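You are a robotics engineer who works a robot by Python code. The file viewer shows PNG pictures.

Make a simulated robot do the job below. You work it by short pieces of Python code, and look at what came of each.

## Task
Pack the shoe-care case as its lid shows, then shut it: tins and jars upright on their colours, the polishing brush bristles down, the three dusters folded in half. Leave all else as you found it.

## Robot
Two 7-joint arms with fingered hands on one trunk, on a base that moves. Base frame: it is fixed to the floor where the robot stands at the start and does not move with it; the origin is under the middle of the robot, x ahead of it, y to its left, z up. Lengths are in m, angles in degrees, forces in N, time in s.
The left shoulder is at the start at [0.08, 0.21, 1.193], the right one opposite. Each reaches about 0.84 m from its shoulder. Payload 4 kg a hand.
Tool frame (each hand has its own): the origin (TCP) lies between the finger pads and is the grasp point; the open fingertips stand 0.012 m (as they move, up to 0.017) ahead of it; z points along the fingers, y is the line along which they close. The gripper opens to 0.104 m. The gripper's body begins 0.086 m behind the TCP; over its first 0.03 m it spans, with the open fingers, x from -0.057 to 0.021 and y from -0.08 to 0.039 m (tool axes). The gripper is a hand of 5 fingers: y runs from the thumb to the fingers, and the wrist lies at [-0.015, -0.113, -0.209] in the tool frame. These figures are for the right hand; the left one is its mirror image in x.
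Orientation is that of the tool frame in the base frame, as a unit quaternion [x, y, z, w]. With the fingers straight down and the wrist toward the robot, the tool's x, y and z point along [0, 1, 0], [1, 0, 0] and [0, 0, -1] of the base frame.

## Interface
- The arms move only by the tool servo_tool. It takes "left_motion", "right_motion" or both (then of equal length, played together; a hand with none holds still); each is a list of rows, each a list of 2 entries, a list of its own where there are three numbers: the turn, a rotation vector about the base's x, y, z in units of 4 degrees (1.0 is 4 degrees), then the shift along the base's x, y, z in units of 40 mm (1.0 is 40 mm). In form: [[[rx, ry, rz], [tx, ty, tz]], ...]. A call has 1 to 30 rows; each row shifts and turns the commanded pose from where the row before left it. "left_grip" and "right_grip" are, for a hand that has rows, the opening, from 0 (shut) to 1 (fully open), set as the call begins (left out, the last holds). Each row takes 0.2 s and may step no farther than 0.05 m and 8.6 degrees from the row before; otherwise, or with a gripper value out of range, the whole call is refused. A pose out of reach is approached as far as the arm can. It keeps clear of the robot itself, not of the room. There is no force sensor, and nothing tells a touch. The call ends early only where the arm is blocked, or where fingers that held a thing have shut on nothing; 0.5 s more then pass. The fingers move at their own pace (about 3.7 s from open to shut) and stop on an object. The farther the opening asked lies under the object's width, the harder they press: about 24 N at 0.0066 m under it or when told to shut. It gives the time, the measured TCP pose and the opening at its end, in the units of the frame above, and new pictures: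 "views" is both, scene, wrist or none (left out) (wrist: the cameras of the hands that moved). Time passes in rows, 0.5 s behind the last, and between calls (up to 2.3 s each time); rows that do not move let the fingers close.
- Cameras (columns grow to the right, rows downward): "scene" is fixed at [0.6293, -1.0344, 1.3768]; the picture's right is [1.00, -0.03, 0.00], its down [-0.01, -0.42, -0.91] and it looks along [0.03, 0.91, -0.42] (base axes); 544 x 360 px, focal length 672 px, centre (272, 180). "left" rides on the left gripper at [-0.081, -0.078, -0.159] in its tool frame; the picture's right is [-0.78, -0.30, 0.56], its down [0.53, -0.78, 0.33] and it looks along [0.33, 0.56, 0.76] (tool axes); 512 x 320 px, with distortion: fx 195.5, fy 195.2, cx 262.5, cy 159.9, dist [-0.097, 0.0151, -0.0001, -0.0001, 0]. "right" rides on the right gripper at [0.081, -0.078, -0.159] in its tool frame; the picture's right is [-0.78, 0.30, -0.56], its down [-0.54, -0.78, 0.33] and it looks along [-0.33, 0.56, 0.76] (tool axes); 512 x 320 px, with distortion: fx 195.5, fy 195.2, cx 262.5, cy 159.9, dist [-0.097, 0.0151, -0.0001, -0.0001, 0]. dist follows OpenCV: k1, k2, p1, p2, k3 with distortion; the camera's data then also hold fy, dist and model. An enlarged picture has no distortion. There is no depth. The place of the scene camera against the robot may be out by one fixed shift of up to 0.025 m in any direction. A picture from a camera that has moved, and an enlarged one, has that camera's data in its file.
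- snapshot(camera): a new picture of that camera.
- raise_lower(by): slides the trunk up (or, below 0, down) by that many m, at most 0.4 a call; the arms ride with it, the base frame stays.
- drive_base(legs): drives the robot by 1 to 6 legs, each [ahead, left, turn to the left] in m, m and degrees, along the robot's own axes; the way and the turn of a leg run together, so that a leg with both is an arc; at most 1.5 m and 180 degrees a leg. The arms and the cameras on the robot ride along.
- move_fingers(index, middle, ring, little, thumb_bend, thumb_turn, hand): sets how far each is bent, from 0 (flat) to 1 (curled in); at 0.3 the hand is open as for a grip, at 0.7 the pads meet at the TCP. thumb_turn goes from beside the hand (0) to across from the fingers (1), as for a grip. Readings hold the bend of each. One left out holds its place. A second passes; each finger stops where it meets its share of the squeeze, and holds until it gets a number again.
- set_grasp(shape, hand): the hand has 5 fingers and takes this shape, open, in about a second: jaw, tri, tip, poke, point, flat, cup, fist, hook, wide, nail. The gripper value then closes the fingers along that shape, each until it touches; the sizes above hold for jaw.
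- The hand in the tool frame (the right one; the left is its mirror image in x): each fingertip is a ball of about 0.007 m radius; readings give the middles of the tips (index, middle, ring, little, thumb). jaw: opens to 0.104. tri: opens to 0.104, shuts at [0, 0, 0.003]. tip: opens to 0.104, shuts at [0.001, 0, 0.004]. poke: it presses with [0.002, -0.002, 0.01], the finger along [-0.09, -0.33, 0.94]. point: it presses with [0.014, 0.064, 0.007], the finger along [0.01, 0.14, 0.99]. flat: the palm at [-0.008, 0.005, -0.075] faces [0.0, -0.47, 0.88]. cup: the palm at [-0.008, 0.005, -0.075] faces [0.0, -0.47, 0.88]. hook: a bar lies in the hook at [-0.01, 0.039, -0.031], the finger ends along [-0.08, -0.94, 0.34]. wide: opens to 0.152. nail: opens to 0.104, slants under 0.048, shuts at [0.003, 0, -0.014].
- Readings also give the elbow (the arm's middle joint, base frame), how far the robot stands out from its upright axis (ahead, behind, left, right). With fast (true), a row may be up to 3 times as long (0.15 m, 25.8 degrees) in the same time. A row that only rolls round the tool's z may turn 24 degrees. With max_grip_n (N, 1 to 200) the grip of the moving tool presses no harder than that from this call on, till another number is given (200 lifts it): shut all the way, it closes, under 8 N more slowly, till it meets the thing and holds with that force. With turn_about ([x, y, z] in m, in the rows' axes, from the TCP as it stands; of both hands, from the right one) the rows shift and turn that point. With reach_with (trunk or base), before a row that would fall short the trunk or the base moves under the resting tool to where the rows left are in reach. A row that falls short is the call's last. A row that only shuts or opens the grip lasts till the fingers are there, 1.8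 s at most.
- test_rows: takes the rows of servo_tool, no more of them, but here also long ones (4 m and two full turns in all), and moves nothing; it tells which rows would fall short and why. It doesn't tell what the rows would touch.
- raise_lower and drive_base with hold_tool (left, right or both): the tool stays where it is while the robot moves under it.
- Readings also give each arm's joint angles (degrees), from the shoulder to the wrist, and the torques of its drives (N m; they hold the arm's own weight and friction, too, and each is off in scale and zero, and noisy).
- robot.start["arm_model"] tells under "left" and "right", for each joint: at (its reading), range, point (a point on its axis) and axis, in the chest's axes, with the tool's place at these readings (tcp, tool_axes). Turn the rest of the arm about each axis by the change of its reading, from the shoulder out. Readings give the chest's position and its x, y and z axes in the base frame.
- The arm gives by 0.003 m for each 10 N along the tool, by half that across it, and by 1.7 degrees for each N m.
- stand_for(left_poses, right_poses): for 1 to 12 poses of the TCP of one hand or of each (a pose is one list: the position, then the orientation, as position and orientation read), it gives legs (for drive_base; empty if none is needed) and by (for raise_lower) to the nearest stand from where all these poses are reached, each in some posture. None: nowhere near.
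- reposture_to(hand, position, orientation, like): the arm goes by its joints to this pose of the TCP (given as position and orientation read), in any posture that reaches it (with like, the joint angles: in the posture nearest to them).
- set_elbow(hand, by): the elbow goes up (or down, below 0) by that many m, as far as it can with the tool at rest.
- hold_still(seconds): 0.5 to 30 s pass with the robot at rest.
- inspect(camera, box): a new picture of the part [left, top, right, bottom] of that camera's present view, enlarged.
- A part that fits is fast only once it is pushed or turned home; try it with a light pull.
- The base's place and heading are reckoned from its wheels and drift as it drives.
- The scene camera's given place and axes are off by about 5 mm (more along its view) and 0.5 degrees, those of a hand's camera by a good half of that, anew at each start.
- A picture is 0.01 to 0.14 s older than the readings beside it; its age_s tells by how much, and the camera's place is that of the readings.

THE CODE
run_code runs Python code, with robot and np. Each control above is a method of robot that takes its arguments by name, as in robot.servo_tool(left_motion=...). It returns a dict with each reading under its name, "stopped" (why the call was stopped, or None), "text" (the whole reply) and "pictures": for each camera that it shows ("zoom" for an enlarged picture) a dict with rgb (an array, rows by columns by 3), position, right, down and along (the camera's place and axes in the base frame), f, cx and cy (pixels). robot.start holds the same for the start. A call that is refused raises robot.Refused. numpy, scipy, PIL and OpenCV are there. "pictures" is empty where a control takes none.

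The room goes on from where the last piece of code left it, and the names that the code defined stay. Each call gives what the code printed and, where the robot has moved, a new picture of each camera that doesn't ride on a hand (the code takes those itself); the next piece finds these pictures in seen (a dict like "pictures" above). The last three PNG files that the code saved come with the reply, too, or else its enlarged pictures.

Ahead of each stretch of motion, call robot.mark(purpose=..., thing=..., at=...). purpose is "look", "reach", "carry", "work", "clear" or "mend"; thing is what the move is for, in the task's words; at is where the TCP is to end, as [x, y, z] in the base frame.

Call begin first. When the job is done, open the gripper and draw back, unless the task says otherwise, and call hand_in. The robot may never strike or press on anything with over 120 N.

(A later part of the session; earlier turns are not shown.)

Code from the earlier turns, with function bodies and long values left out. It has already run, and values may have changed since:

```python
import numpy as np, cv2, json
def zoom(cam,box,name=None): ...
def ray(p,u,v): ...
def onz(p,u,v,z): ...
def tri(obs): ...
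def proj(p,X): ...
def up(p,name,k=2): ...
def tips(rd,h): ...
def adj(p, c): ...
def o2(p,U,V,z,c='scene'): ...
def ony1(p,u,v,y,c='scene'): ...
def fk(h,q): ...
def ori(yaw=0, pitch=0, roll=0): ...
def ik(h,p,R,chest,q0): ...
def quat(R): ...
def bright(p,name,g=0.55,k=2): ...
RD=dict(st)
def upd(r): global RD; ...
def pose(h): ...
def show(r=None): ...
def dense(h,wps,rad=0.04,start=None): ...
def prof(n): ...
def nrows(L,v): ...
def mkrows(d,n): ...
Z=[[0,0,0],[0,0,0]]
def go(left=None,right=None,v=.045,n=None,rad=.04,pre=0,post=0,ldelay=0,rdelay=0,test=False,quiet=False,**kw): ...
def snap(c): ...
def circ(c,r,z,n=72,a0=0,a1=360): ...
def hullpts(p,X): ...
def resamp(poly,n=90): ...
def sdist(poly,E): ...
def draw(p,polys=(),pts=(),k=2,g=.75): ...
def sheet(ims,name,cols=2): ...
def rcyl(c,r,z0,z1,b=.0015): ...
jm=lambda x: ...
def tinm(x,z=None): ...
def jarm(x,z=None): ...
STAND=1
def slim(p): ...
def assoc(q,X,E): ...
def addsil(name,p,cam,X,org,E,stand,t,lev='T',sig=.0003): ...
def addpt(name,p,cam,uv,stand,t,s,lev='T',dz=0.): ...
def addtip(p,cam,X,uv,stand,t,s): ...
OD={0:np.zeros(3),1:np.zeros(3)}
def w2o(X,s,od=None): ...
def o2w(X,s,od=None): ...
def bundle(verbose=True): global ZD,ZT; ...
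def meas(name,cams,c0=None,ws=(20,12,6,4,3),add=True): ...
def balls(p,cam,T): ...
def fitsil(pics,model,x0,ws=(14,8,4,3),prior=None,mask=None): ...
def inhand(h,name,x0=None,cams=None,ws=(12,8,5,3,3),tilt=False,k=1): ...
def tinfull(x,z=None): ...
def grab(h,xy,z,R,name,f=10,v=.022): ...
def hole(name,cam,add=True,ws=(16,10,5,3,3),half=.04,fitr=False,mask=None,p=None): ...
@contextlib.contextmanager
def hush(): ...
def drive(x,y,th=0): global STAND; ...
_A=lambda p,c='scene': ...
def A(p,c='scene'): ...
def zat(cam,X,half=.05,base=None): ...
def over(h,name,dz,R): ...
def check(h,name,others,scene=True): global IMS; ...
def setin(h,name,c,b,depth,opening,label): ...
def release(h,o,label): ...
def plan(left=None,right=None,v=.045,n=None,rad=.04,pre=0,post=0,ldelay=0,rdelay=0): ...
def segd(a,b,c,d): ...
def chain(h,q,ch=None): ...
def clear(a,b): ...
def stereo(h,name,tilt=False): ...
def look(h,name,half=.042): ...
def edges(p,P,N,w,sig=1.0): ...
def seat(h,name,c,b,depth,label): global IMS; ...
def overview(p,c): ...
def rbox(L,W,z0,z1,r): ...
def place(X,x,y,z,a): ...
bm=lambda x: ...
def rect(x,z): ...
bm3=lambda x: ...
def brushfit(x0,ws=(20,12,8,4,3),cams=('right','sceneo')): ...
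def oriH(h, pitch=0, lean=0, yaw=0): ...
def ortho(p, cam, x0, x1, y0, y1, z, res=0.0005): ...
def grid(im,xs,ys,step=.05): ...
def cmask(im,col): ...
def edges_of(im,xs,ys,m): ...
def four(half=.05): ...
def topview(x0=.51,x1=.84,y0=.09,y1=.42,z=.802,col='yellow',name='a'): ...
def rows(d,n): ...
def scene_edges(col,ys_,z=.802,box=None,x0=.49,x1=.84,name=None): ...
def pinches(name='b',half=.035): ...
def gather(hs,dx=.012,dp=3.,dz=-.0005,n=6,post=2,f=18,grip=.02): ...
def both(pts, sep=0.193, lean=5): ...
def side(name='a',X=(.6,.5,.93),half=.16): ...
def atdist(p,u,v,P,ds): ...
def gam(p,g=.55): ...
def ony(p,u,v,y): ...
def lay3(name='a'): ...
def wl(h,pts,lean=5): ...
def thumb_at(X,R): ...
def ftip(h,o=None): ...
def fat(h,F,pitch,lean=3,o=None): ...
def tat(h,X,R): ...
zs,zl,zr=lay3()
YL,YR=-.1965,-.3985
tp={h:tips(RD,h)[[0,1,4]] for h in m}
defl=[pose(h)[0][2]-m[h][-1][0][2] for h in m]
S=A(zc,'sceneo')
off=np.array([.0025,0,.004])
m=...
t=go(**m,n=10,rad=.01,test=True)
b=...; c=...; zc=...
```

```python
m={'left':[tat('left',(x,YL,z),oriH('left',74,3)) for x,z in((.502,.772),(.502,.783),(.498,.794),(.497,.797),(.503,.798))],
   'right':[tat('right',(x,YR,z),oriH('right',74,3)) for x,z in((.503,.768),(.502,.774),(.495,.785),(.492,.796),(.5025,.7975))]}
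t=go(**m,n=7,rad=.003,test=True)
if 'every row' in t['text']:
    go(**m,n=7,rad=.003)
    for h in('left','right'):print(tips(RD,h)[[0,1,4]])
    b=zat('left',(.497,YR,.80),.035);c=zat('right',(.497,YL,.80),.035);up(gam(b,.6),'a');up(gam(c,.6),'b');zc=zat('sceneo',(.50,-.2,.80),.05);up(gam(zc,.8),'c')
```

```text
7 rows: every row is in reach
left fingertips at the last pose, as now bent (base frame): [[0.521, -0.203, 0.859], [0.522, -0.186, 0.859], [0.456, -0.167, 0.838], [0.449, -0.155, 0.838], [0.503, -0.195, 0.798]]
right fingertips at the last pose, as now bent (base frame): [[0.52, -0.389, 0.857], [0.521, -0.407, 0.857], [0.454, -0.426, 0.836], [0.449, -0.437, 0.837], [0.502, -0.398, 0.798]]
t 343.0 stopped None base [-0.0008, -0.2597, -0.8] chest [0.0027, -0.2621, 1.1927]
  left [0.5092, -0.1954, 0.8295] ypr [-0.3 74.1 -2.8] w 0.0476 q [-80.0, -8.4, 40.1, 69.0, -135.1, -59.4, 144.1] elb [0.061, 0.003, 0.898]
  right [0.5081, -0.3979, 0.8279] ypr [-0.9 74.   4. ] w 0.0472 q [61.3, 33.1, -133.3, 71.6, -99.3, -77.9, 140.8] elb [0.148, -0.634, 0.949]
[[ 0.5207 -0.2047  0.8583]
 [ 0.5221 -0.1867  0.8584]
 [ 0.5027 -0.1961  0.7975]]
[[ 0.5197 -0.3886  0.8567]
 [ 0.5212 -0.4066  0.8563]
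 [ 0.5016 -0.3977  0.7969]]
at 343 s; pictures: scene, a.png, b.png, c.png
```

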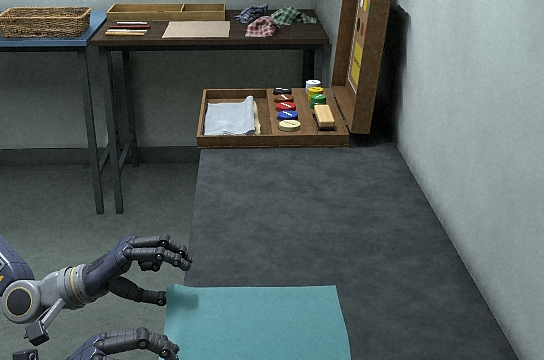

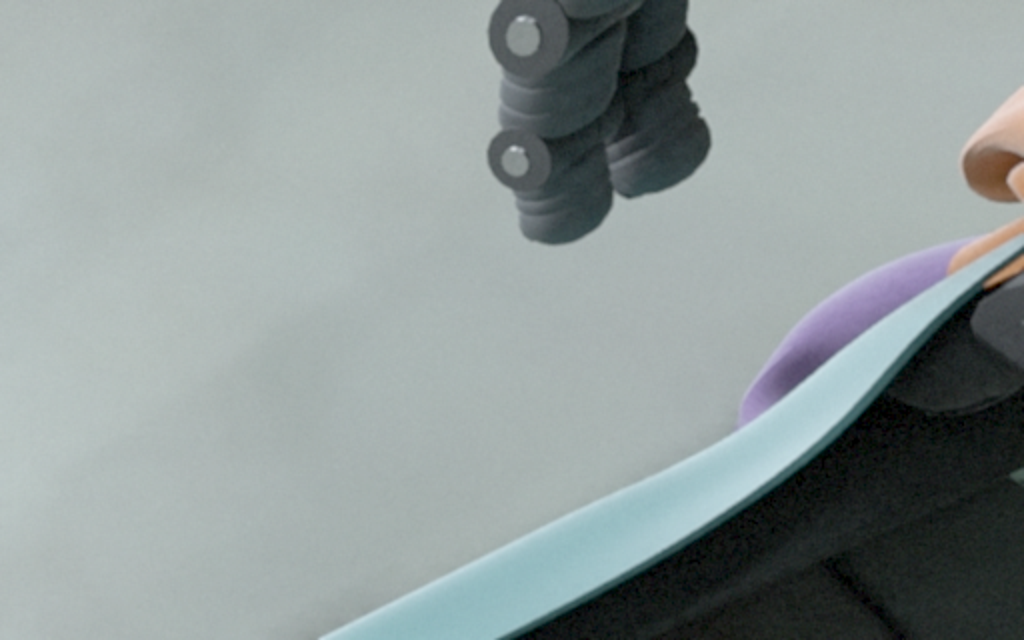

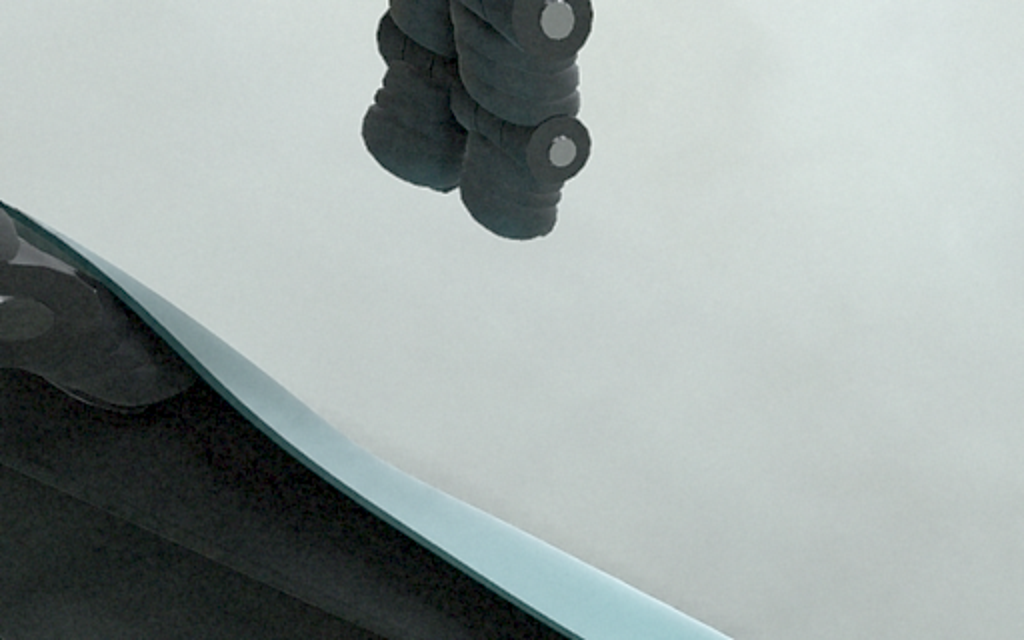

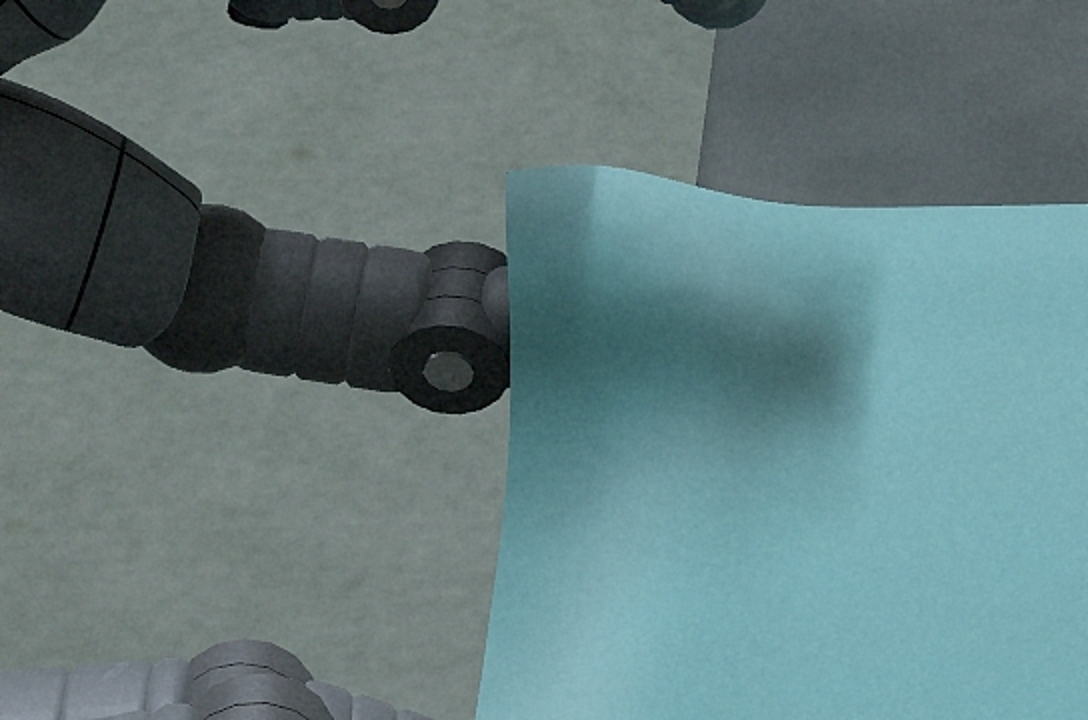

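```python
mv=rows([-.0025,0,-.012],7)+[Z]*2
upd(robot.servo_tool(left_motion=mv,right_motion=mv,left_grip=0,right_grip=0,max_grip_n=14));show()
for h in('left','right'):print(tips(RD,h)[[0,1,4]],np.array(RD[h+'_fingertips'])[[0,1,4]].tolist())
b=zat('left',(.5,YR,.81),.035);c=zat('right',(.5,YL,.81),.035);up(gam(b,.6),'a');up(gam(c,.6),'b');zc=zat('sceneo',(.50,-.2,.80),.05);up(gam(zc,.8),'c')
yc=(YL+YR)/2+.0005
m=both([(.506,yc,.86,62),(.498,yc,.95,42),(.48,yc,1.025,26),(.445,yc,1.06,22)],sep=.197,lean=4.5)
t=go(**m,n=14,rad=.03,test=True)
```

```text
t 345.3 stopped None base [-0.0009, -0.2597, -0.8] chest [0.0015, -0.2622, 1.1926]
  left [0.504, -0.1958, 0.8165] ypr [-0.6 73.7 -2.6] w 0.0 q [-80.2, -8.0, 39.7, 66.3, -135.5, -61.0, 145.3] elb [0.062, 0.002, 0.898]
  right [0.5043, -0.3976, 0.8171] ypr [-0.9 74.1  4.1] w 0.0 q [60.4, 32.0, -133.4, 68.9, -99.8, -79.1, 142.3] elb [0.148, -0.629, 0.946]
[[ 0.5057 -0.2054  0.8154]
 [ 0.5083 -0.1876  0.8155]
 [ 0.5046 -0.1966  0.8006]] [[-0.0095, -0.0005, 0.0025], [0.0084, 0.0002, 0.004], [-0.0006, -0.0151, 0.0051]]
[[ 0.5092 -0.3873  0.8198]
 [ 0.5112 -0.4046  0.8194]
 [ 0.5055 -0.3972  0.806 ]] [[0.0101, 0.0039, 0.0046], [-0.0073, 0.0041, 0.0056], [0.0001, -0.0104, 0.0042]]
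14 rows: every row is in reach
left fingertips at the last pose, as now bent (base frame): [[0.447, -0.207, 1.059], [0.45, -0.191, 1.057], [0.419, -0.168, 1.112], [0.416, -0.157, 1.117], [0.439, -0.198, 1.051]]
right fingertips at the last pose, as now bent (base frame): [[0.452, -0.387, 1.057], [0.448, -0.404, 1.055], [0.417, -0.426, 1.113], [0.415, -0.437, 1.116], [0.442, -0.394, 1.055]]
at 346 s; pictures: scene, a.png, b.png, c.png
```

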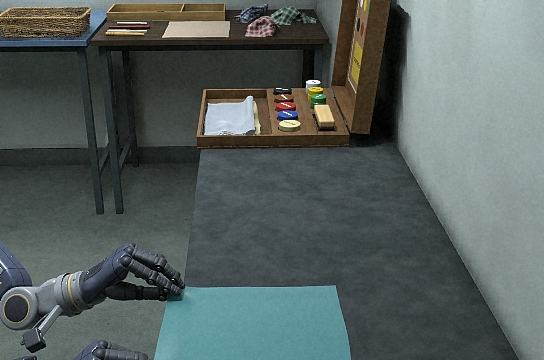

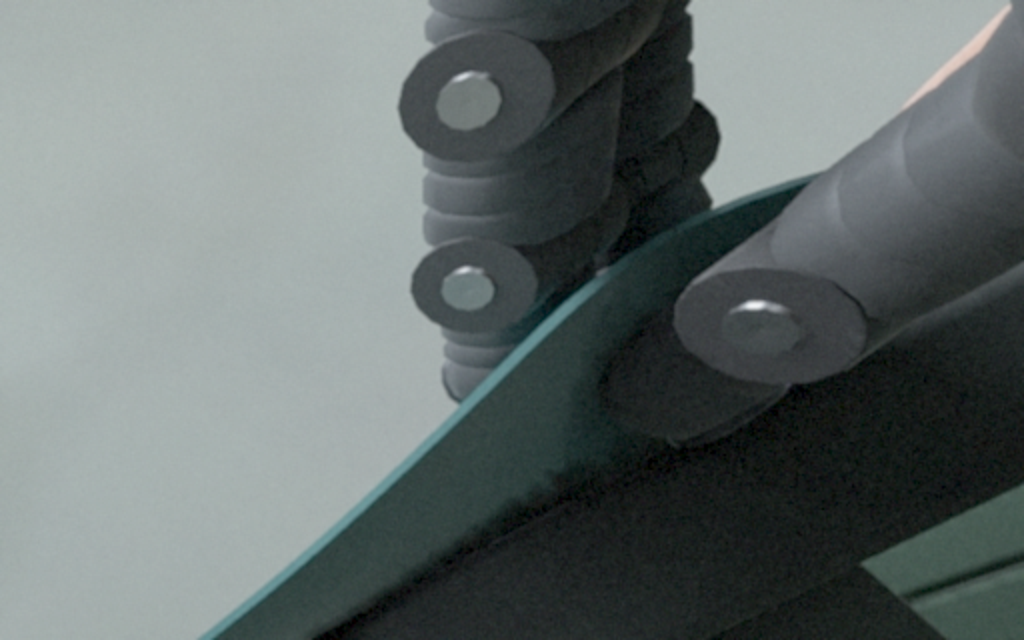

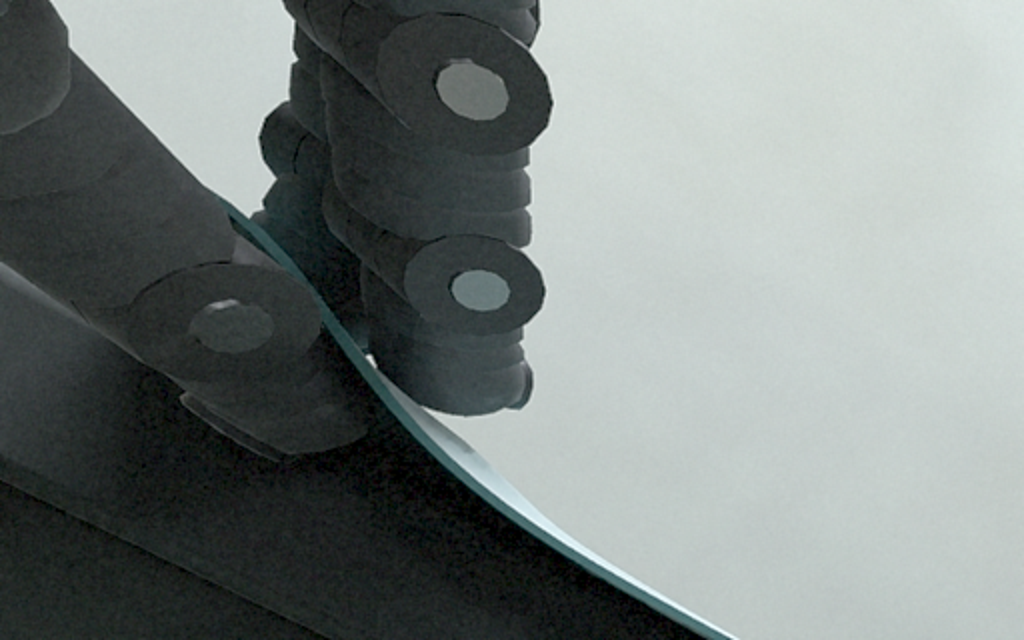

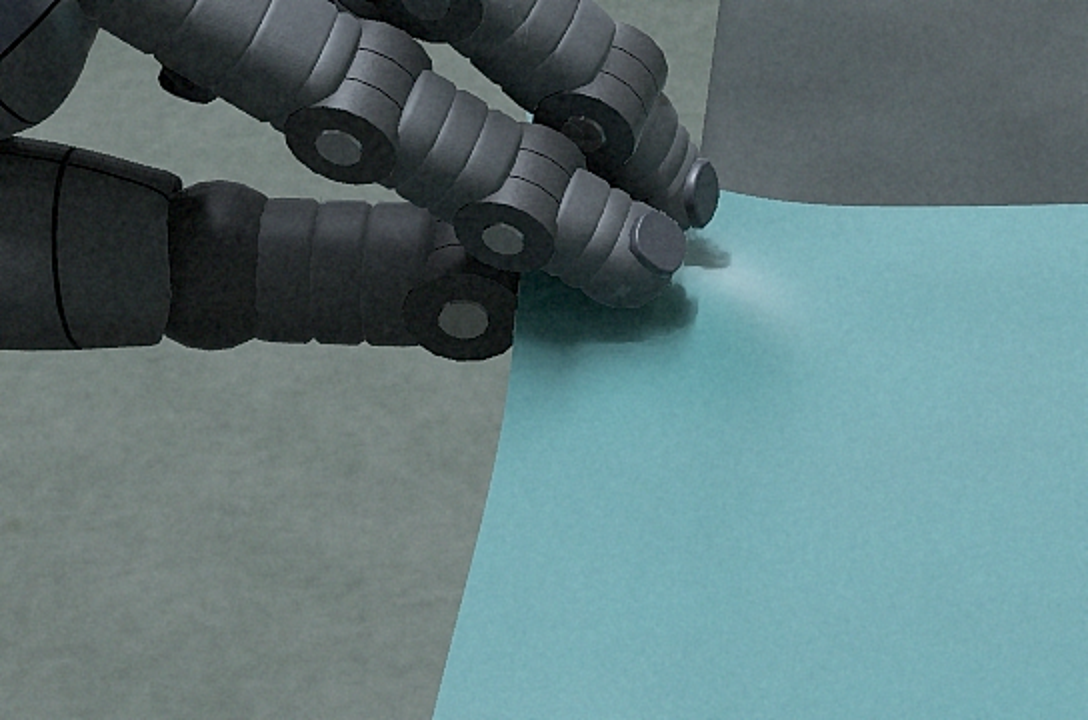

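```python
mv=rows([-.003,0,.002],2)+[Z]*2
upd(robot.servo_tool(left_motion=mv,right_motion=mv,max_grip_n=16));show()
for h in('left','right'):print(tips(RD,h)[[0,1,4]],np.array(RD[h+'_fingertips'])[[0,1,4]].tolist())
b=zat('left',(.5,YR,.81),.035);c=zat('right',(.5,YL,.81),.035);up(gam(b,.6),'a');up(gam(c,.6),'b');zc=zat('sceneo',(.50,-.2,.80),.05);up(gam(zc,.8),'c')
```

```text
t 347.3 stopped None base [-0.0007, -0.2597, -0.8] chest [0.0027, -0.2621, 1.1927]
  left [0.5038, -0.1951, 0.8199] ypr [-0.3 74.1 -2.8] w 0.0 q [-80.2, -8.4, 39.3, 67.0, -135.1, -61.4, 144.9] elb [0.062, 0.004, 0.898]
  right [0.5023, -0.3982, 0.8181] ypr [-0.4 74.   3.7] w 0.0 q [61.1, 32.3, -134.3, 69.7, -99.6, -79.4, 141.9] elb [0.147, -0.631, 0.947]
[[ 0.5072 -0.2034  0.8196]
 [ 0.5094 -0.1844  0.8183]
 [ 0.5067 -0.1957  0.8089]] [[-0.0081, 0.0007, 0.0038], [0.011, 0.0, 0.0052], [-0.0003, -0.0098, 0.0058]]
[[ 0.5082 -0.3877  0.8212]
 [ 0.506  -0.4058  0.8171]
 [ 0.5037 -0.3961  0.8136]] [[0.0102, 0.0046, 0.0054], [-0.0078, 0.0001, 0.0034], [0.0019, -0.0039, 0.0027]]
at 347 s; pictures: scene, a.png, b.png, c.png
```

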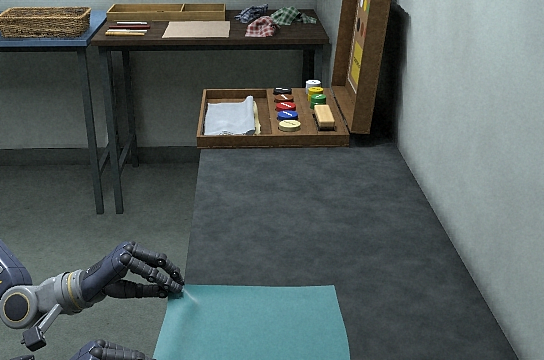

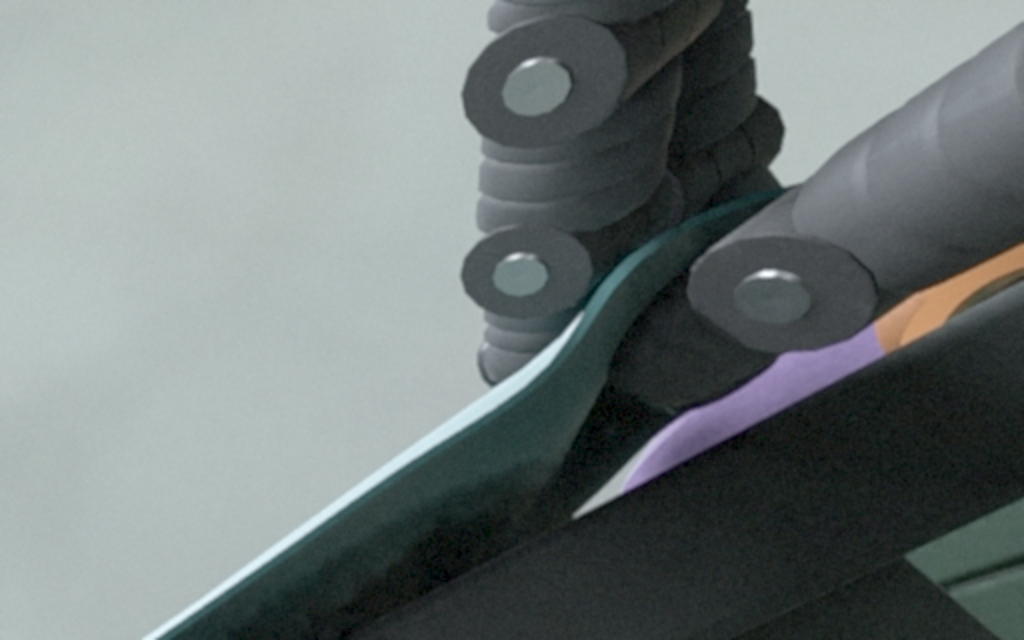

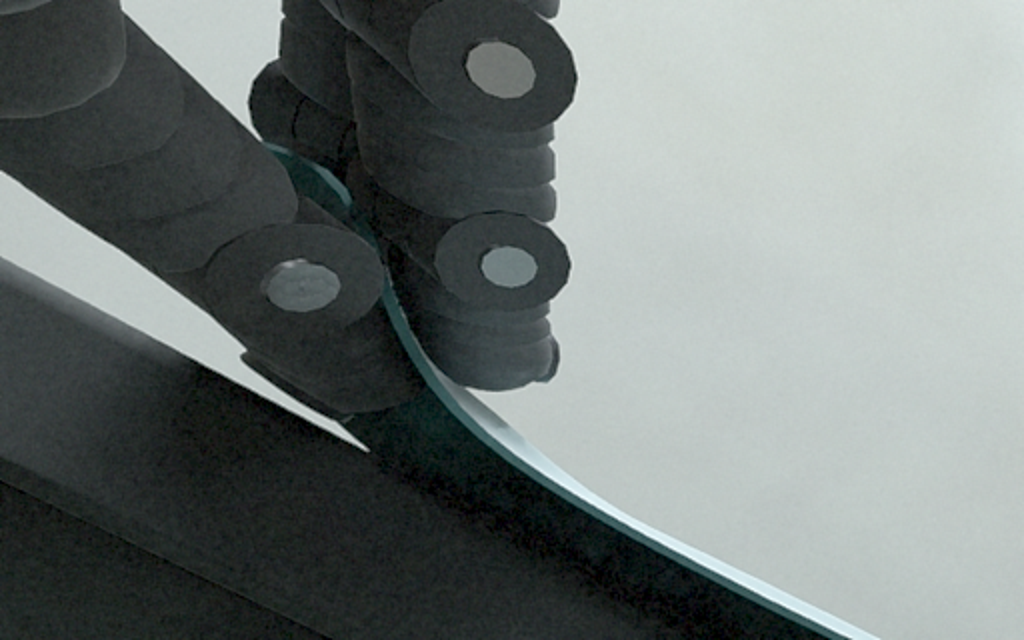

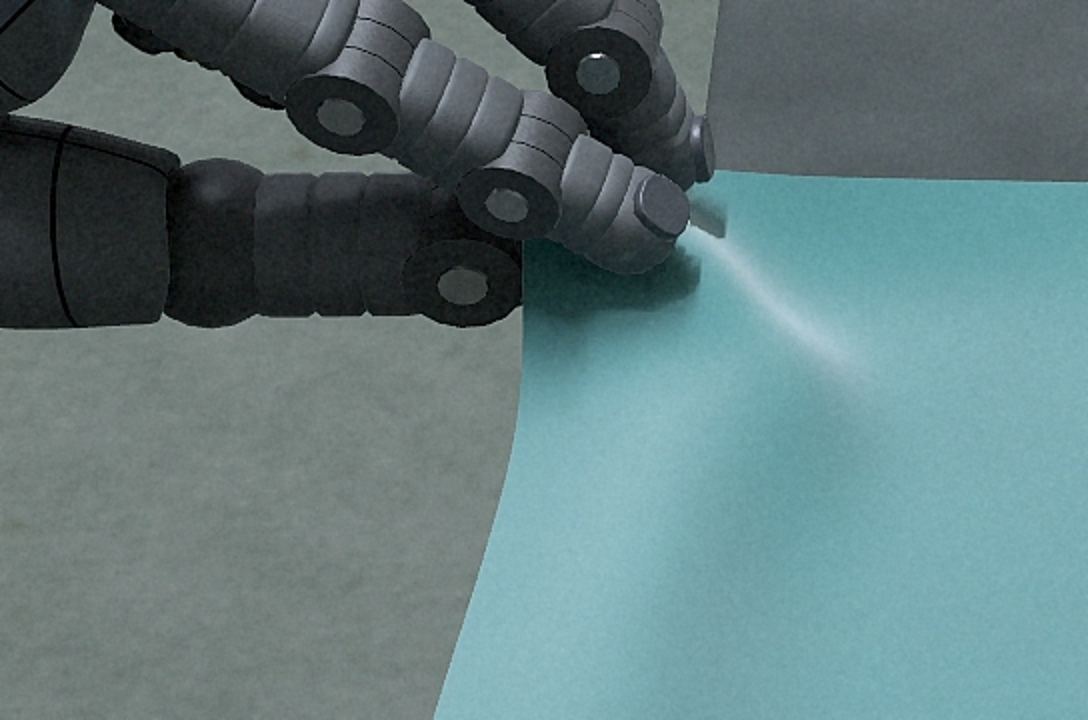

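```python
robot.mark(purpose='carry',thing='teal duster',at=[.44,yc+.0985,1.06])
m=both([(.505,yc,.86,62),(.498,yc,.95,42),(.48,yc,1.025,27),(.44,yc,1.06,24)],sep=.197,lean=4.5)
t=go(**m,n=14,rad=.03,test=True)
if 'every row' in t['text']:
    go(**m,n=14,rad=.03)
    sheet([draw(snap('left'),k=1),draw(snap('right'),k=1)],'a',2);pinches('c')
```

```text
14 rows: every row is in reach
left fingertips at the last pose, as now bent (base frame): [[0.442, -0.207, 1.057], [0.442, -0.188, 1.055], [0.409, -0.169, 1.116], [0.407, -0.156, 1.119], [0.433, -0.199, 1.051]]
right fingertips at the last pose, as now bent (base frame): [[0.446, -0.385, 1.059], [0.442, -0.403, 1.056], [0.41, -0.425, 1.116], [0.408, -0.437, 1.119], [0.436, -0.392, 1.056]]
t 350.6 stopped None base [-0.0008, -0.2596, -0.8] chest [0.0028, -0.2626, 1.1935]
  left [0.4397, -0.1995, 1.06] ypr [ 0.1 23.9 -4.6] w 0.0 q [-64.1, 30.9, 33.3, 133.1, -34.9, -93.0, 2.2] elb [0.133, -0.184, 0.927]
  right [0.4394, -0.3956, 1.0606] ypr [-0.  24.4  4.4] w 0.0 q [48.8, 64.3, -75.6, 138.2, 21.7, -94.7, 64.8] elb [0.237, -0.689, 1.059]
left 0.0 [[-0.01, 0.0017, 0.0046], [0.0082, 0.0006, 0.005], [-0.0005, -0.0087, 0.0044]]
right 0.0 [[0.0103, 0.0063, 0.0055], [-0.0078, 0.0001, 0.0034], [0.0035, -0.0037, 0.0027]]
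at 353 s; pictures: scene, a.png, c.png
```

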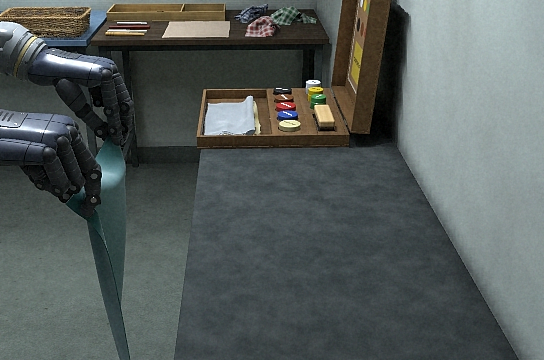

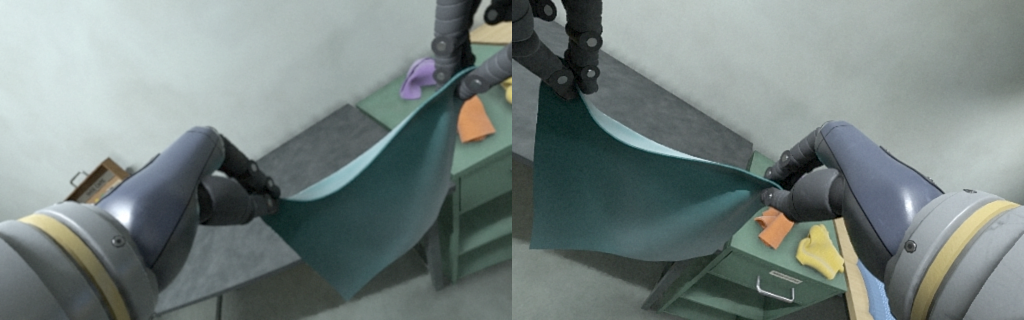

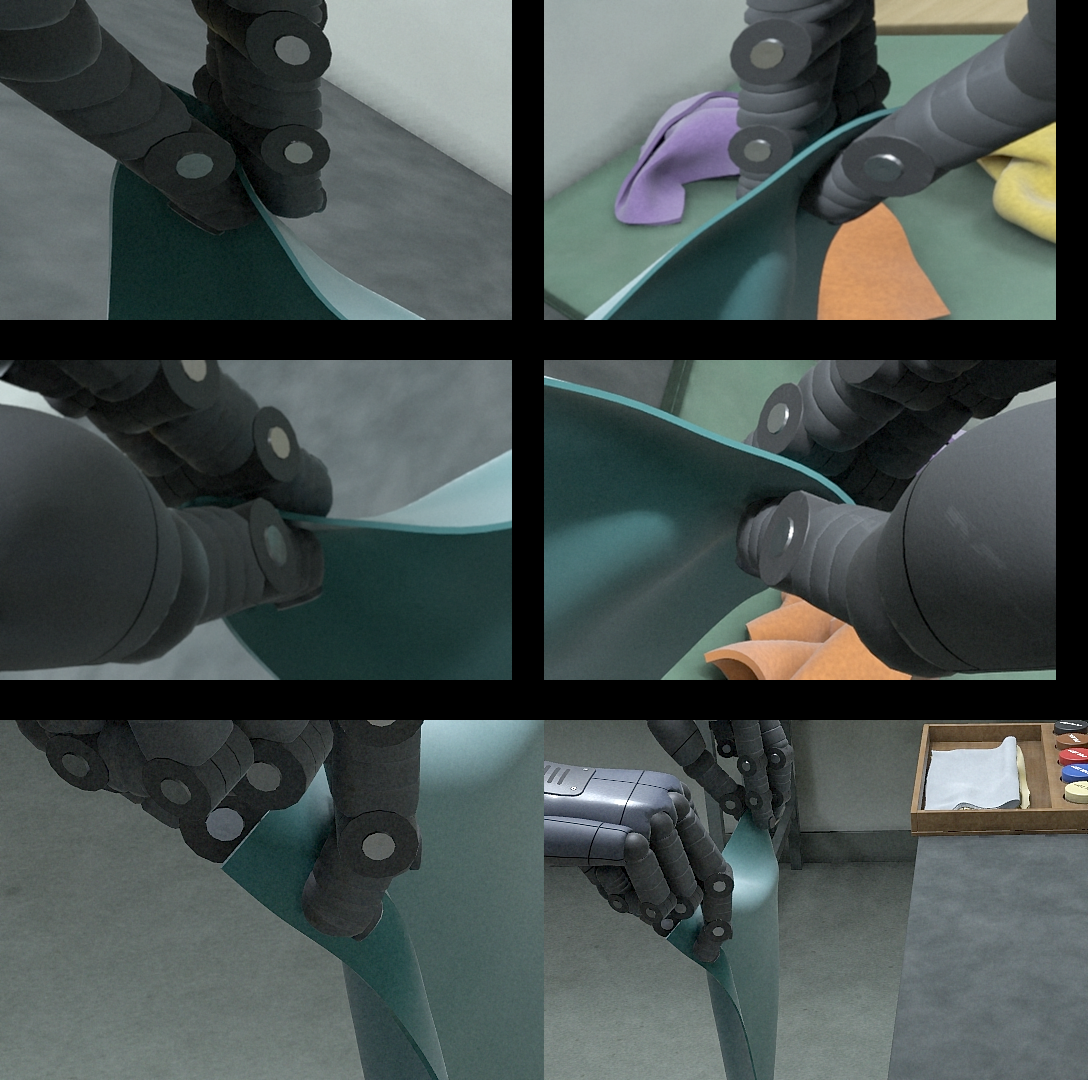

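```python
robot.mark(purpose='carry',thing='teal duster',at=[.455,.666,1.06])
drive(0.016,0.60,0.0)
for h in('left','right'):print(h,np.array(RD[h+'_fingertips'])[[0,1,4]].tolist())
zs=zat('sceneo',(.54,.55,.93),.17);up(zs,'a');zl=zat('left',(.69,.58,.83),.15);zr=zat('right',(.69,.56,.83),.15);up(zl,'b');up(zr,'c')
print(proj(A(zs,'sceneo'),tips(RD,'right')[[0,1,4]])*2)
```

```text
t 357.1 stopped None base [0.0236, 0.5943, -0.3] chest [0.023, 0.5952, 1.1935]
  left [0.4594, 0.6632, 1.0603] ypr [ 0.7 23.9 -4.5] w 0.0 q [-64.0, 31.1, 33.3, 133.0, -34.9, -93.1, 2.1] elb [0.153, 0.673, 0.928]
  right [0.4612, 0.4666, 1.06] ypr [ 0.6 23.9  4.4] w 0.0 q [48.6, 64.4, -75.2, 137.9, 22.5, -95.0, 64.7] elb [0.263, 0.1699, 1.059]
left [[-0.01, 0.0017, 0.0046], [0.0082, 0.0006, 0.005], [-0.0005, -0.0087, 0.0044]]
right [[0.0103, 0.0063, 0.0055], [-0.0078, 0.0001, 0.0034], [0.0035, -0.0037, 0.0027]]
[[359.656  116.9493]
 [342.3662 130.7253]
 [334.9692 125.3195]]
at 359 s; pictures: scene, a.png, b.png, c.png
```

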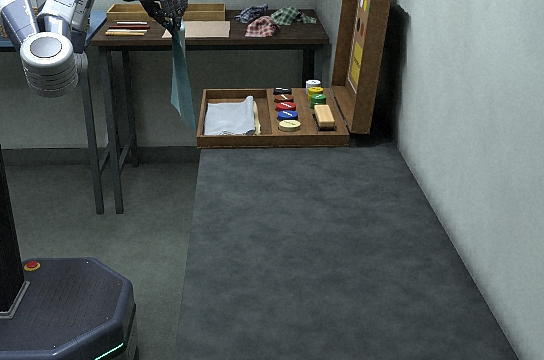

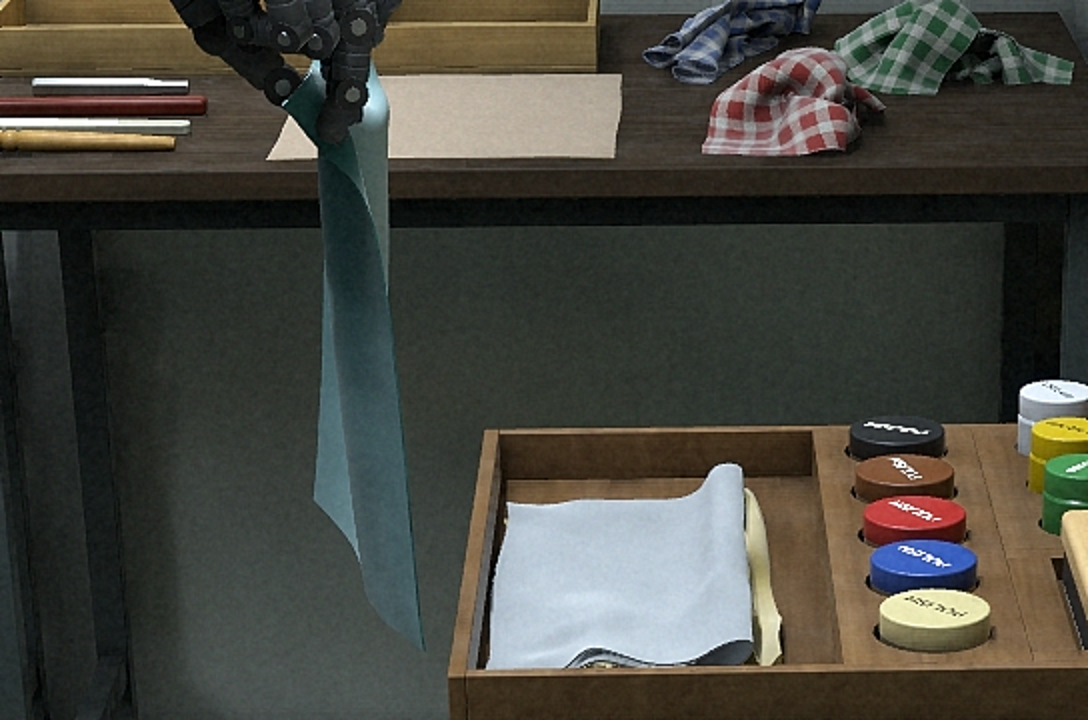

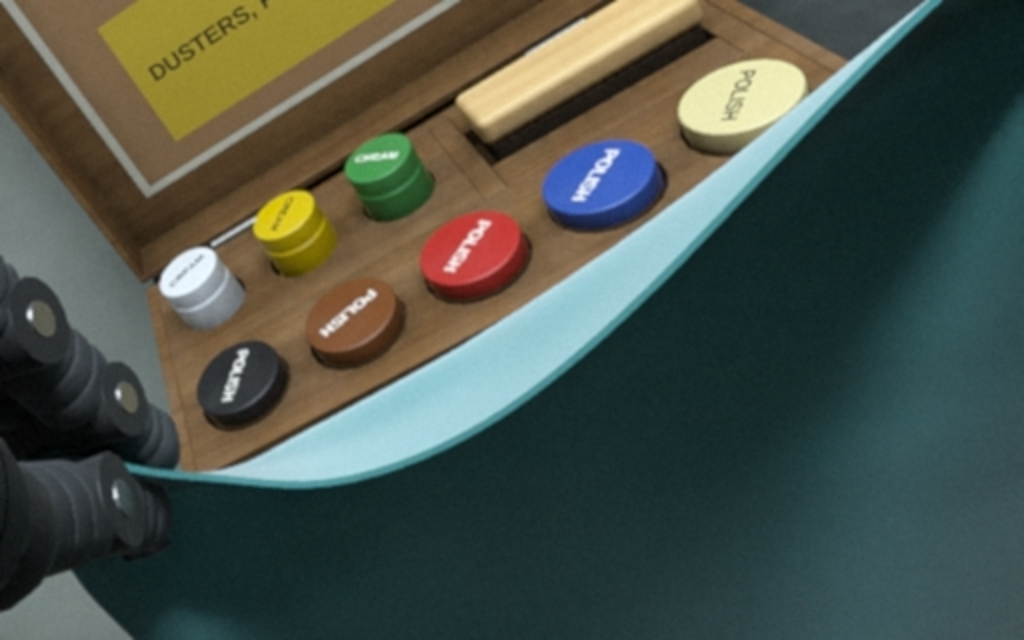

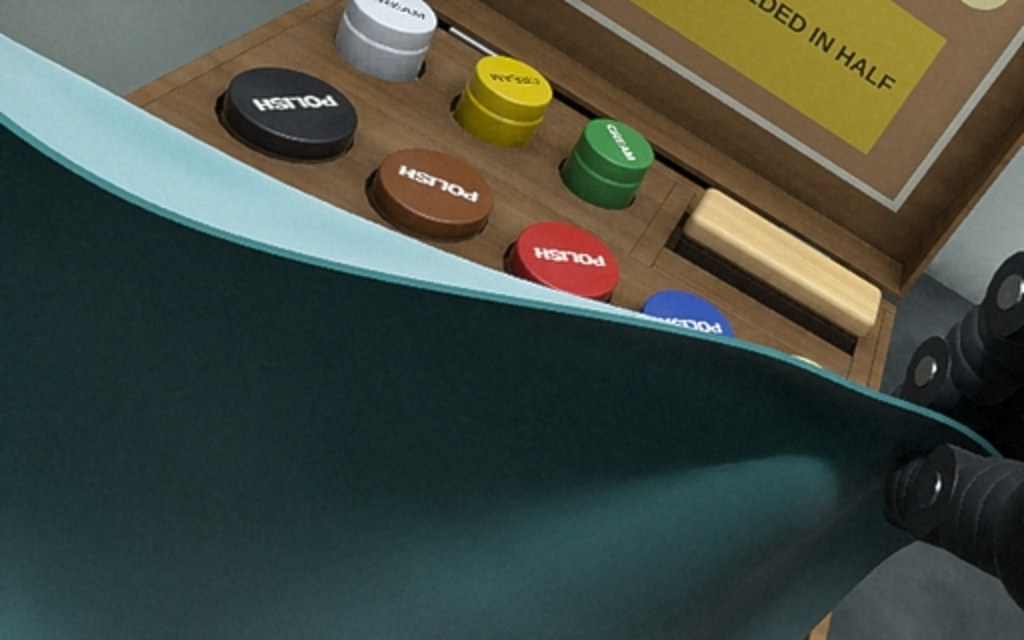

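```python
S=A(zs,'sceneo');Lz=A(zl,'left');Rz_=A(zr,'right')
sc=np.array([onz(S,u/2,v/2,.844) for u,v in((896,432),(903,471),(914,511),(924,557),(934,608))])
lf=np.array([onz(Lz,u/2,v/2,.844) for u,v in((238,381),(353,319),(473,249),(601,181),(743,96))])
rt=np.array([onz(Rz_,u/2,v/2,.844) for u,v in((291,105),(435,186),(565,256))])
print(sc,lf-sc,rt-sc[:3]);print(onz(S,812/2,431/2,ZD),onz(S,449/2,679/2,ZD),onz(S,500/2,431/2,ZD),onz(S,506/2,503/2,.817),onz(S,486/2,667/2,.817),ony(S,424/2,652/2,.45))
X0=-.017
m=both([(.515+X0,.567,1.035,18),(.58+X0,.567,.99,10),(.66+X0,.567,.947,3),(.725+X0,.567,.93,0),(.688+X0,.568,.904,5),(.612+X0,.568,.878,14),(.56+X0,.568,.84,18)],sep=.199,lean=4.5)
t=go(**m,n=26,rad=.01,test=True)
```

```text
[[0.7119 0.708  0.844 ]
 [0.7122 0.6425 0.844 ]
 [0.7144 0.5797 0.844 ]
 [0.7155 0.5123 0.844 ]
 [0.7162 0.4431 0.844 ]] [[ 0.0046 -0.0081  0.    ]
 [ 0.0037 -0.0104  0.    ]
 [ 0.0045 -0.0144  0.    ]
 [ 0.0021 -0.0116  0.    ]
 [ 0.006  -0.0117  0.    ]] [[ 0.0048 -0.0077  0.    ]
 [ 0.005  -0.0094  0.    ]
 [ 0.0053 -0.0111  0.    ]]
[0.6695 0.7487 0.8324] [0.5021 0.3923 0.8324] [0.5047 0.7543 0.8324] [0.5111 0.6803 0.817 ] [0.5144 0.4466 0.817 ] [0.4866 0.45   0.8233]
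26 rows: every row is in reach
left fingertips at the last pose, as now bent (base frame): [[0.545, 0.657, 0.837], [0.546, 0.674, 0.835], [0.518, 0.697, 0.899], [0.516, 0.709, 0.902], [0.536, 0.666, 0.833]]
right fingertips at the last pose, as now bent (base frame): [[0.55, 0.478, 0.838], [0.545, 0.46, 0.835], [0.519, 0.438, 0.898], [0.518, 0.425, 0.902], [0.54, 0.471, 0.836]]
at 359 s; pictures: scene
```

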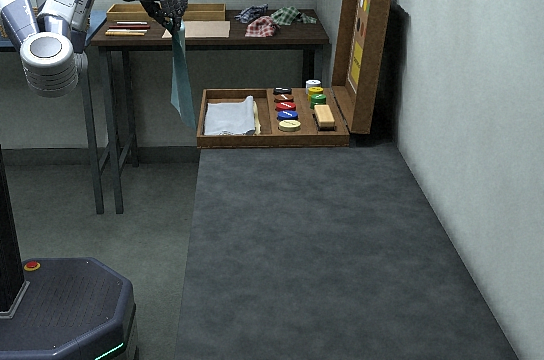

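```python
before=w2o(np.array([.6,.5,.83]),STAND);OD[STAND]=OD[STAND]+np.array([.004,-.007,0]);print(w2o(np.array([.6,.5,.83]),STAND)-before)
robot.mark(purpose='work',thing='teal duster, fold in half in the tray',at=[.71,.662,.935])
m=both([(.50,.563,1.035,18),(.566,.563,.99,10),(.646,.563,.95,3),(.708,.563,.935,0)],sep=.199,lean=4.5)
go(**m,n=13,rad=.03,post=1)
for h in('left','right'):print(h,np.array(RD[h+'_fingertips'])[[0,1,4]].tolist())
zs,zl,zr=lay3()
```

```text
[ 0.004 -0.007  0.   ]
t 361.9 stopped None base [0.0237, 0.5939, -0.3] chest [0.0252, 0.5935, 1.1942]
  left [0.7082, 0.6612, 0.9347] ypr [-0.1  0.1 -4.8] w 0.0 q [-30.2, 60.1, 38.0, 58.6, -28.0, -71.8, -2.0] elb [0.313, 0.6659, 1.031]
  right [0.7084, 0.4623, 0.935] ypr [0.2 0.3 4.7] w 0.0 q [23.2, 70.7, -68.1, 61.9, 45.0, -65.2, 36.5] elb [0.351, 0.256, 1.088]
left [[-0.0098, 0.0019, 0.0039], [0.0087, 0.0013, 0.0062], [0.0001, -0.0081, 0.0044]]
right [[0.0103, 0.0063, 0.0055], [-0.0079, -0.0005, 0.0048], [0.0035, -0.0037, 0.0027]]
at 362 s; pictures: scene, a.png, b.png
```

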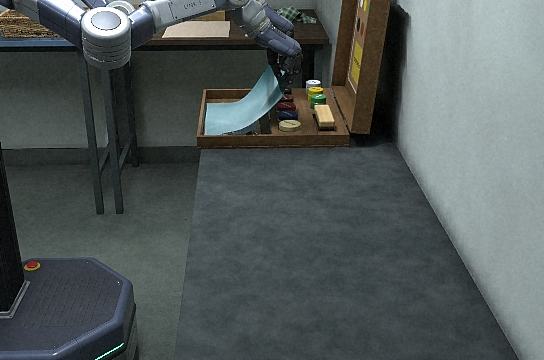

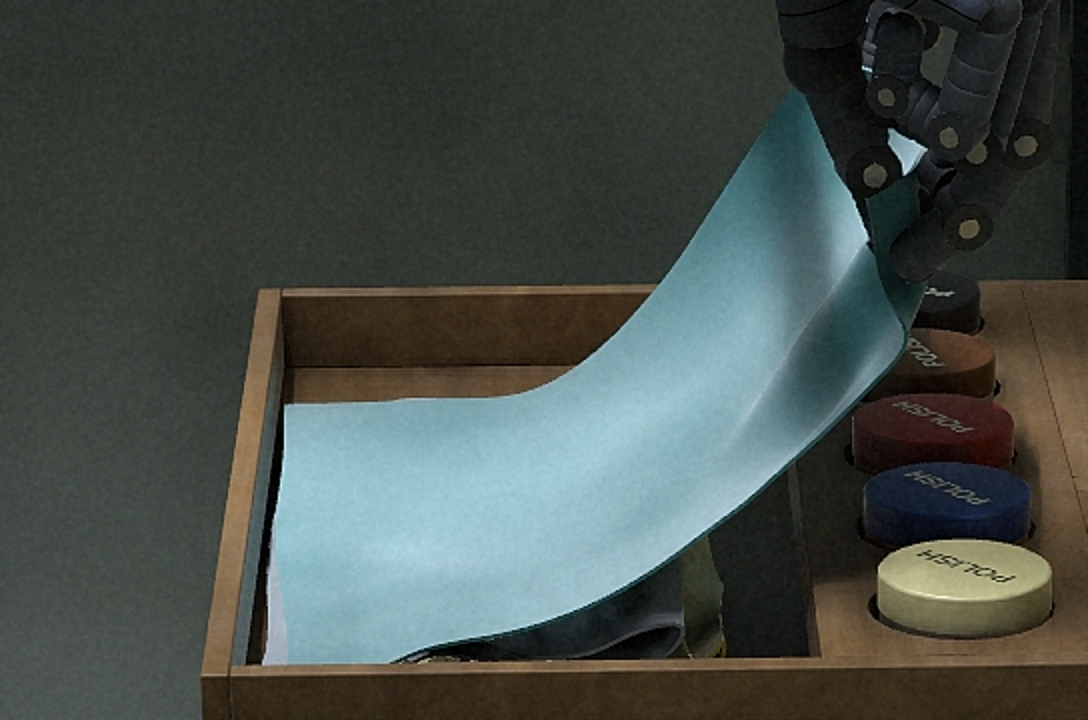

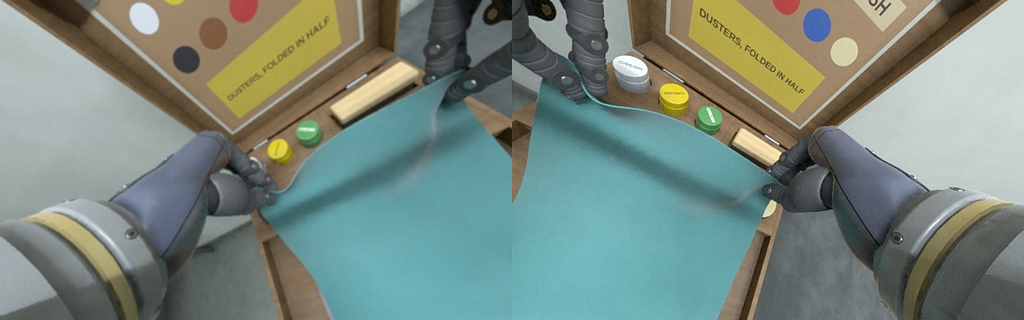

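```python
S=A(zs,'sceneo');print(onz(S,284/2,405/2,.819),onz(S,287/2,660/2,.819))
pts=[(.704,.912,1),(.68,.912,5),(.642,.91,10),(.604,.886,14),(.582,.861,16)]
L=wl('left',[(.722,.662,.934,0)]+[(x,.663,z,p_) for x,z,p_ in pts],lean=4.5)
Rr=wl('right',[(.714,.463,.932,0)]+[(x,.463,z,p_) for x,z,p_ in pts],lean=4.5)
go(left=L,right=Rr,n=14,rad=.008)
zs,zl,zr=lay3();topview(.49,.71,.39,.76,.82,None,'c')
```

```text
[0.5129 0.6666 0.819 ] [0.5263 0.4352 0.819 ]
t 365.2 stopped None base [0.0237, 0.5939, -0.3] chest [0.0235, 0.5936, 1.1934]
  left [0.5812, 0.6626, 0.8619] ypr [-0.1 15.9 -4.2] w 0.0 q [-54.5, 19.9, 43.6, 96.8, -17.6, -57.8, 8.5] elb [0.141, 0.724, 0.907]
  right [0.5812, 0.4627, 0.8608] ypr [-0.1 15.5  4.4] w 0.0 q [50.3, 44.5, -89.5, 99.7, 6.8, -59.2, 55.7] elb [0.219, 0.21, 0.979]
at 366 s; pictures: scene, a.png, b.png, c.png
```

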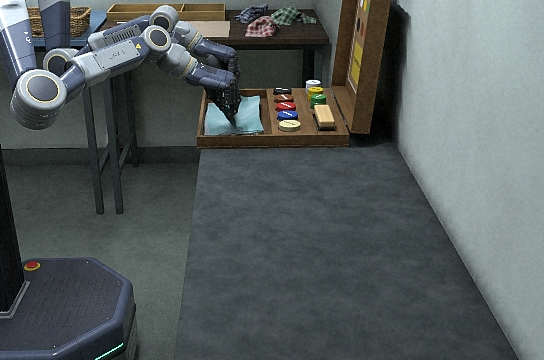

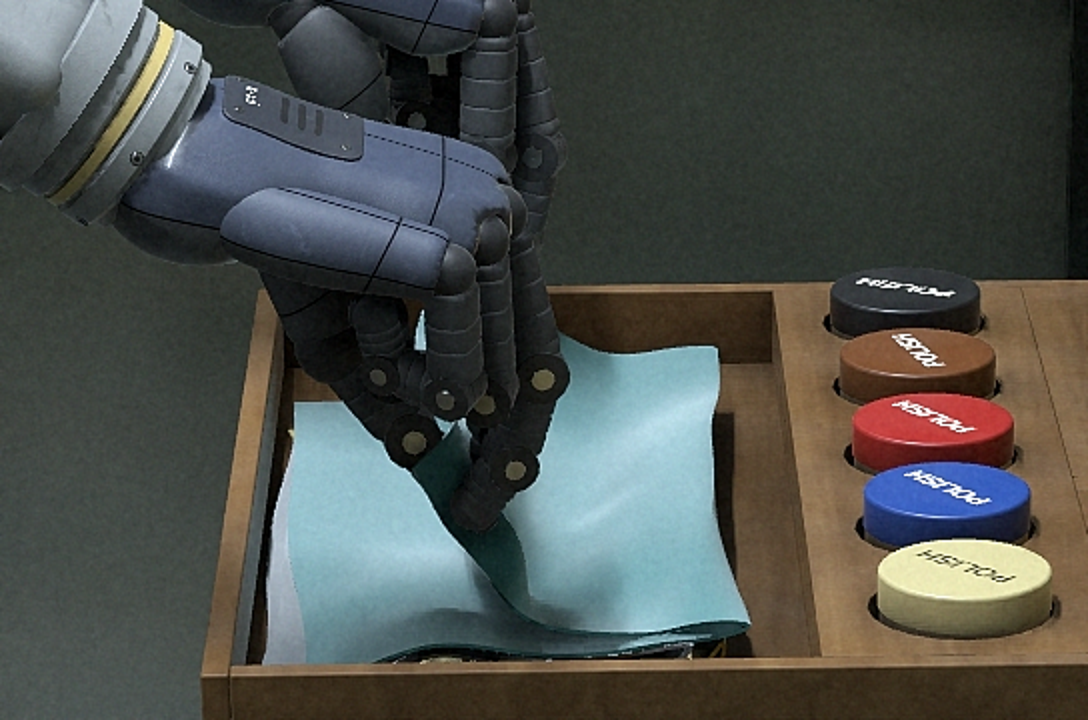

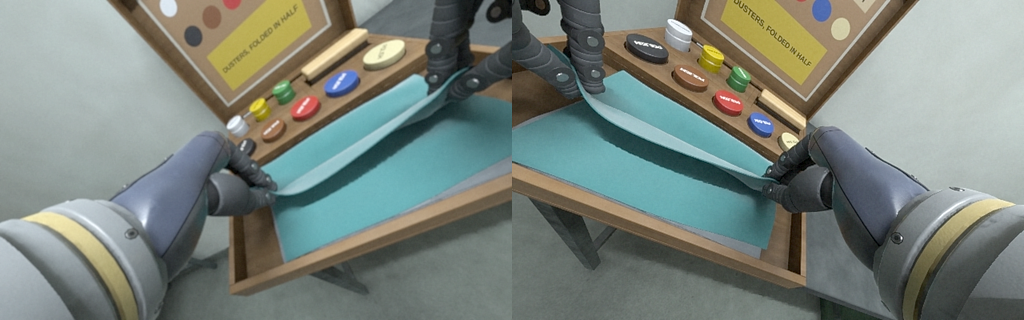

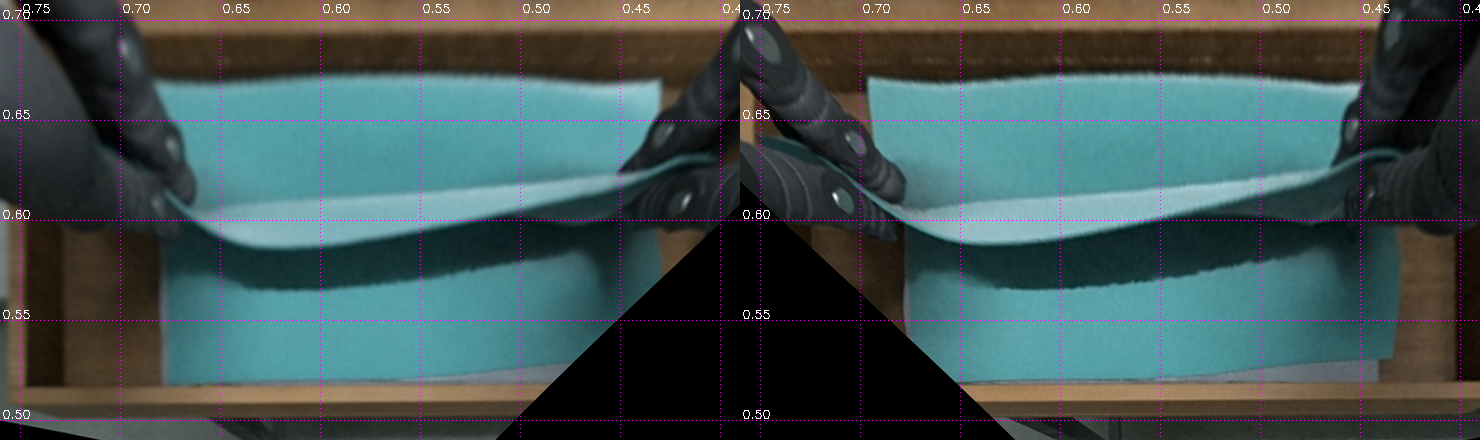

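```python
go(left=wl('left',[(.56,.662,.85,18),(.543,.662,.84,20)],lean=4.5),right=wl('right',[(.571,.462,.85,18),(.559,.461,.841,20)],lean=4.5),n=5)
for h in('left','right'):print(tips(RD,h)[[0,1,4]])
zs,zl,zr=lay3()
za=zat('right',(.55,.655,.83),.06);zb=zat('left',(.565,.46,.83),.06)
sheet([gam(za,.7)['rgb'],gam(zb,.7)['rgb']],'c',2)
```

```text
t 367.1 stopped None base [0.0237, 0.5939, -0.3] chest [0.0232, 0.5937, 1.1932]
  left [0.5434, 0.6624, 0.8394] ypr [ 0.2 20.1 -4.6] w 0.0 q [-62.5, 5.6, 42.6, 102.0, -20.0, -50.8, 23.6] elb [0.096, 0.785, 0.893]
  right [0.5592, 0.4612, 0.8411] ypr [-0.2 20.1  4.4] w 0.0 q [59.9, 37.9, -99.1, 102.7, -5.8, -53.7, 59.0] elb [0.177, 0.213, 0.958]
[[0.5453 0.6526 0.8365]
 [0.5454 0.6701 0.8342]
 [0.5373 0.6621 0.8325]]
[[0.5651 0.4718 0.8382]
 [0.5606 0.4535 0.8362]
 [0.5566 0.4649 0.8376]]
at 367 s; pictures: scene, a.png, b.png, c.png
```

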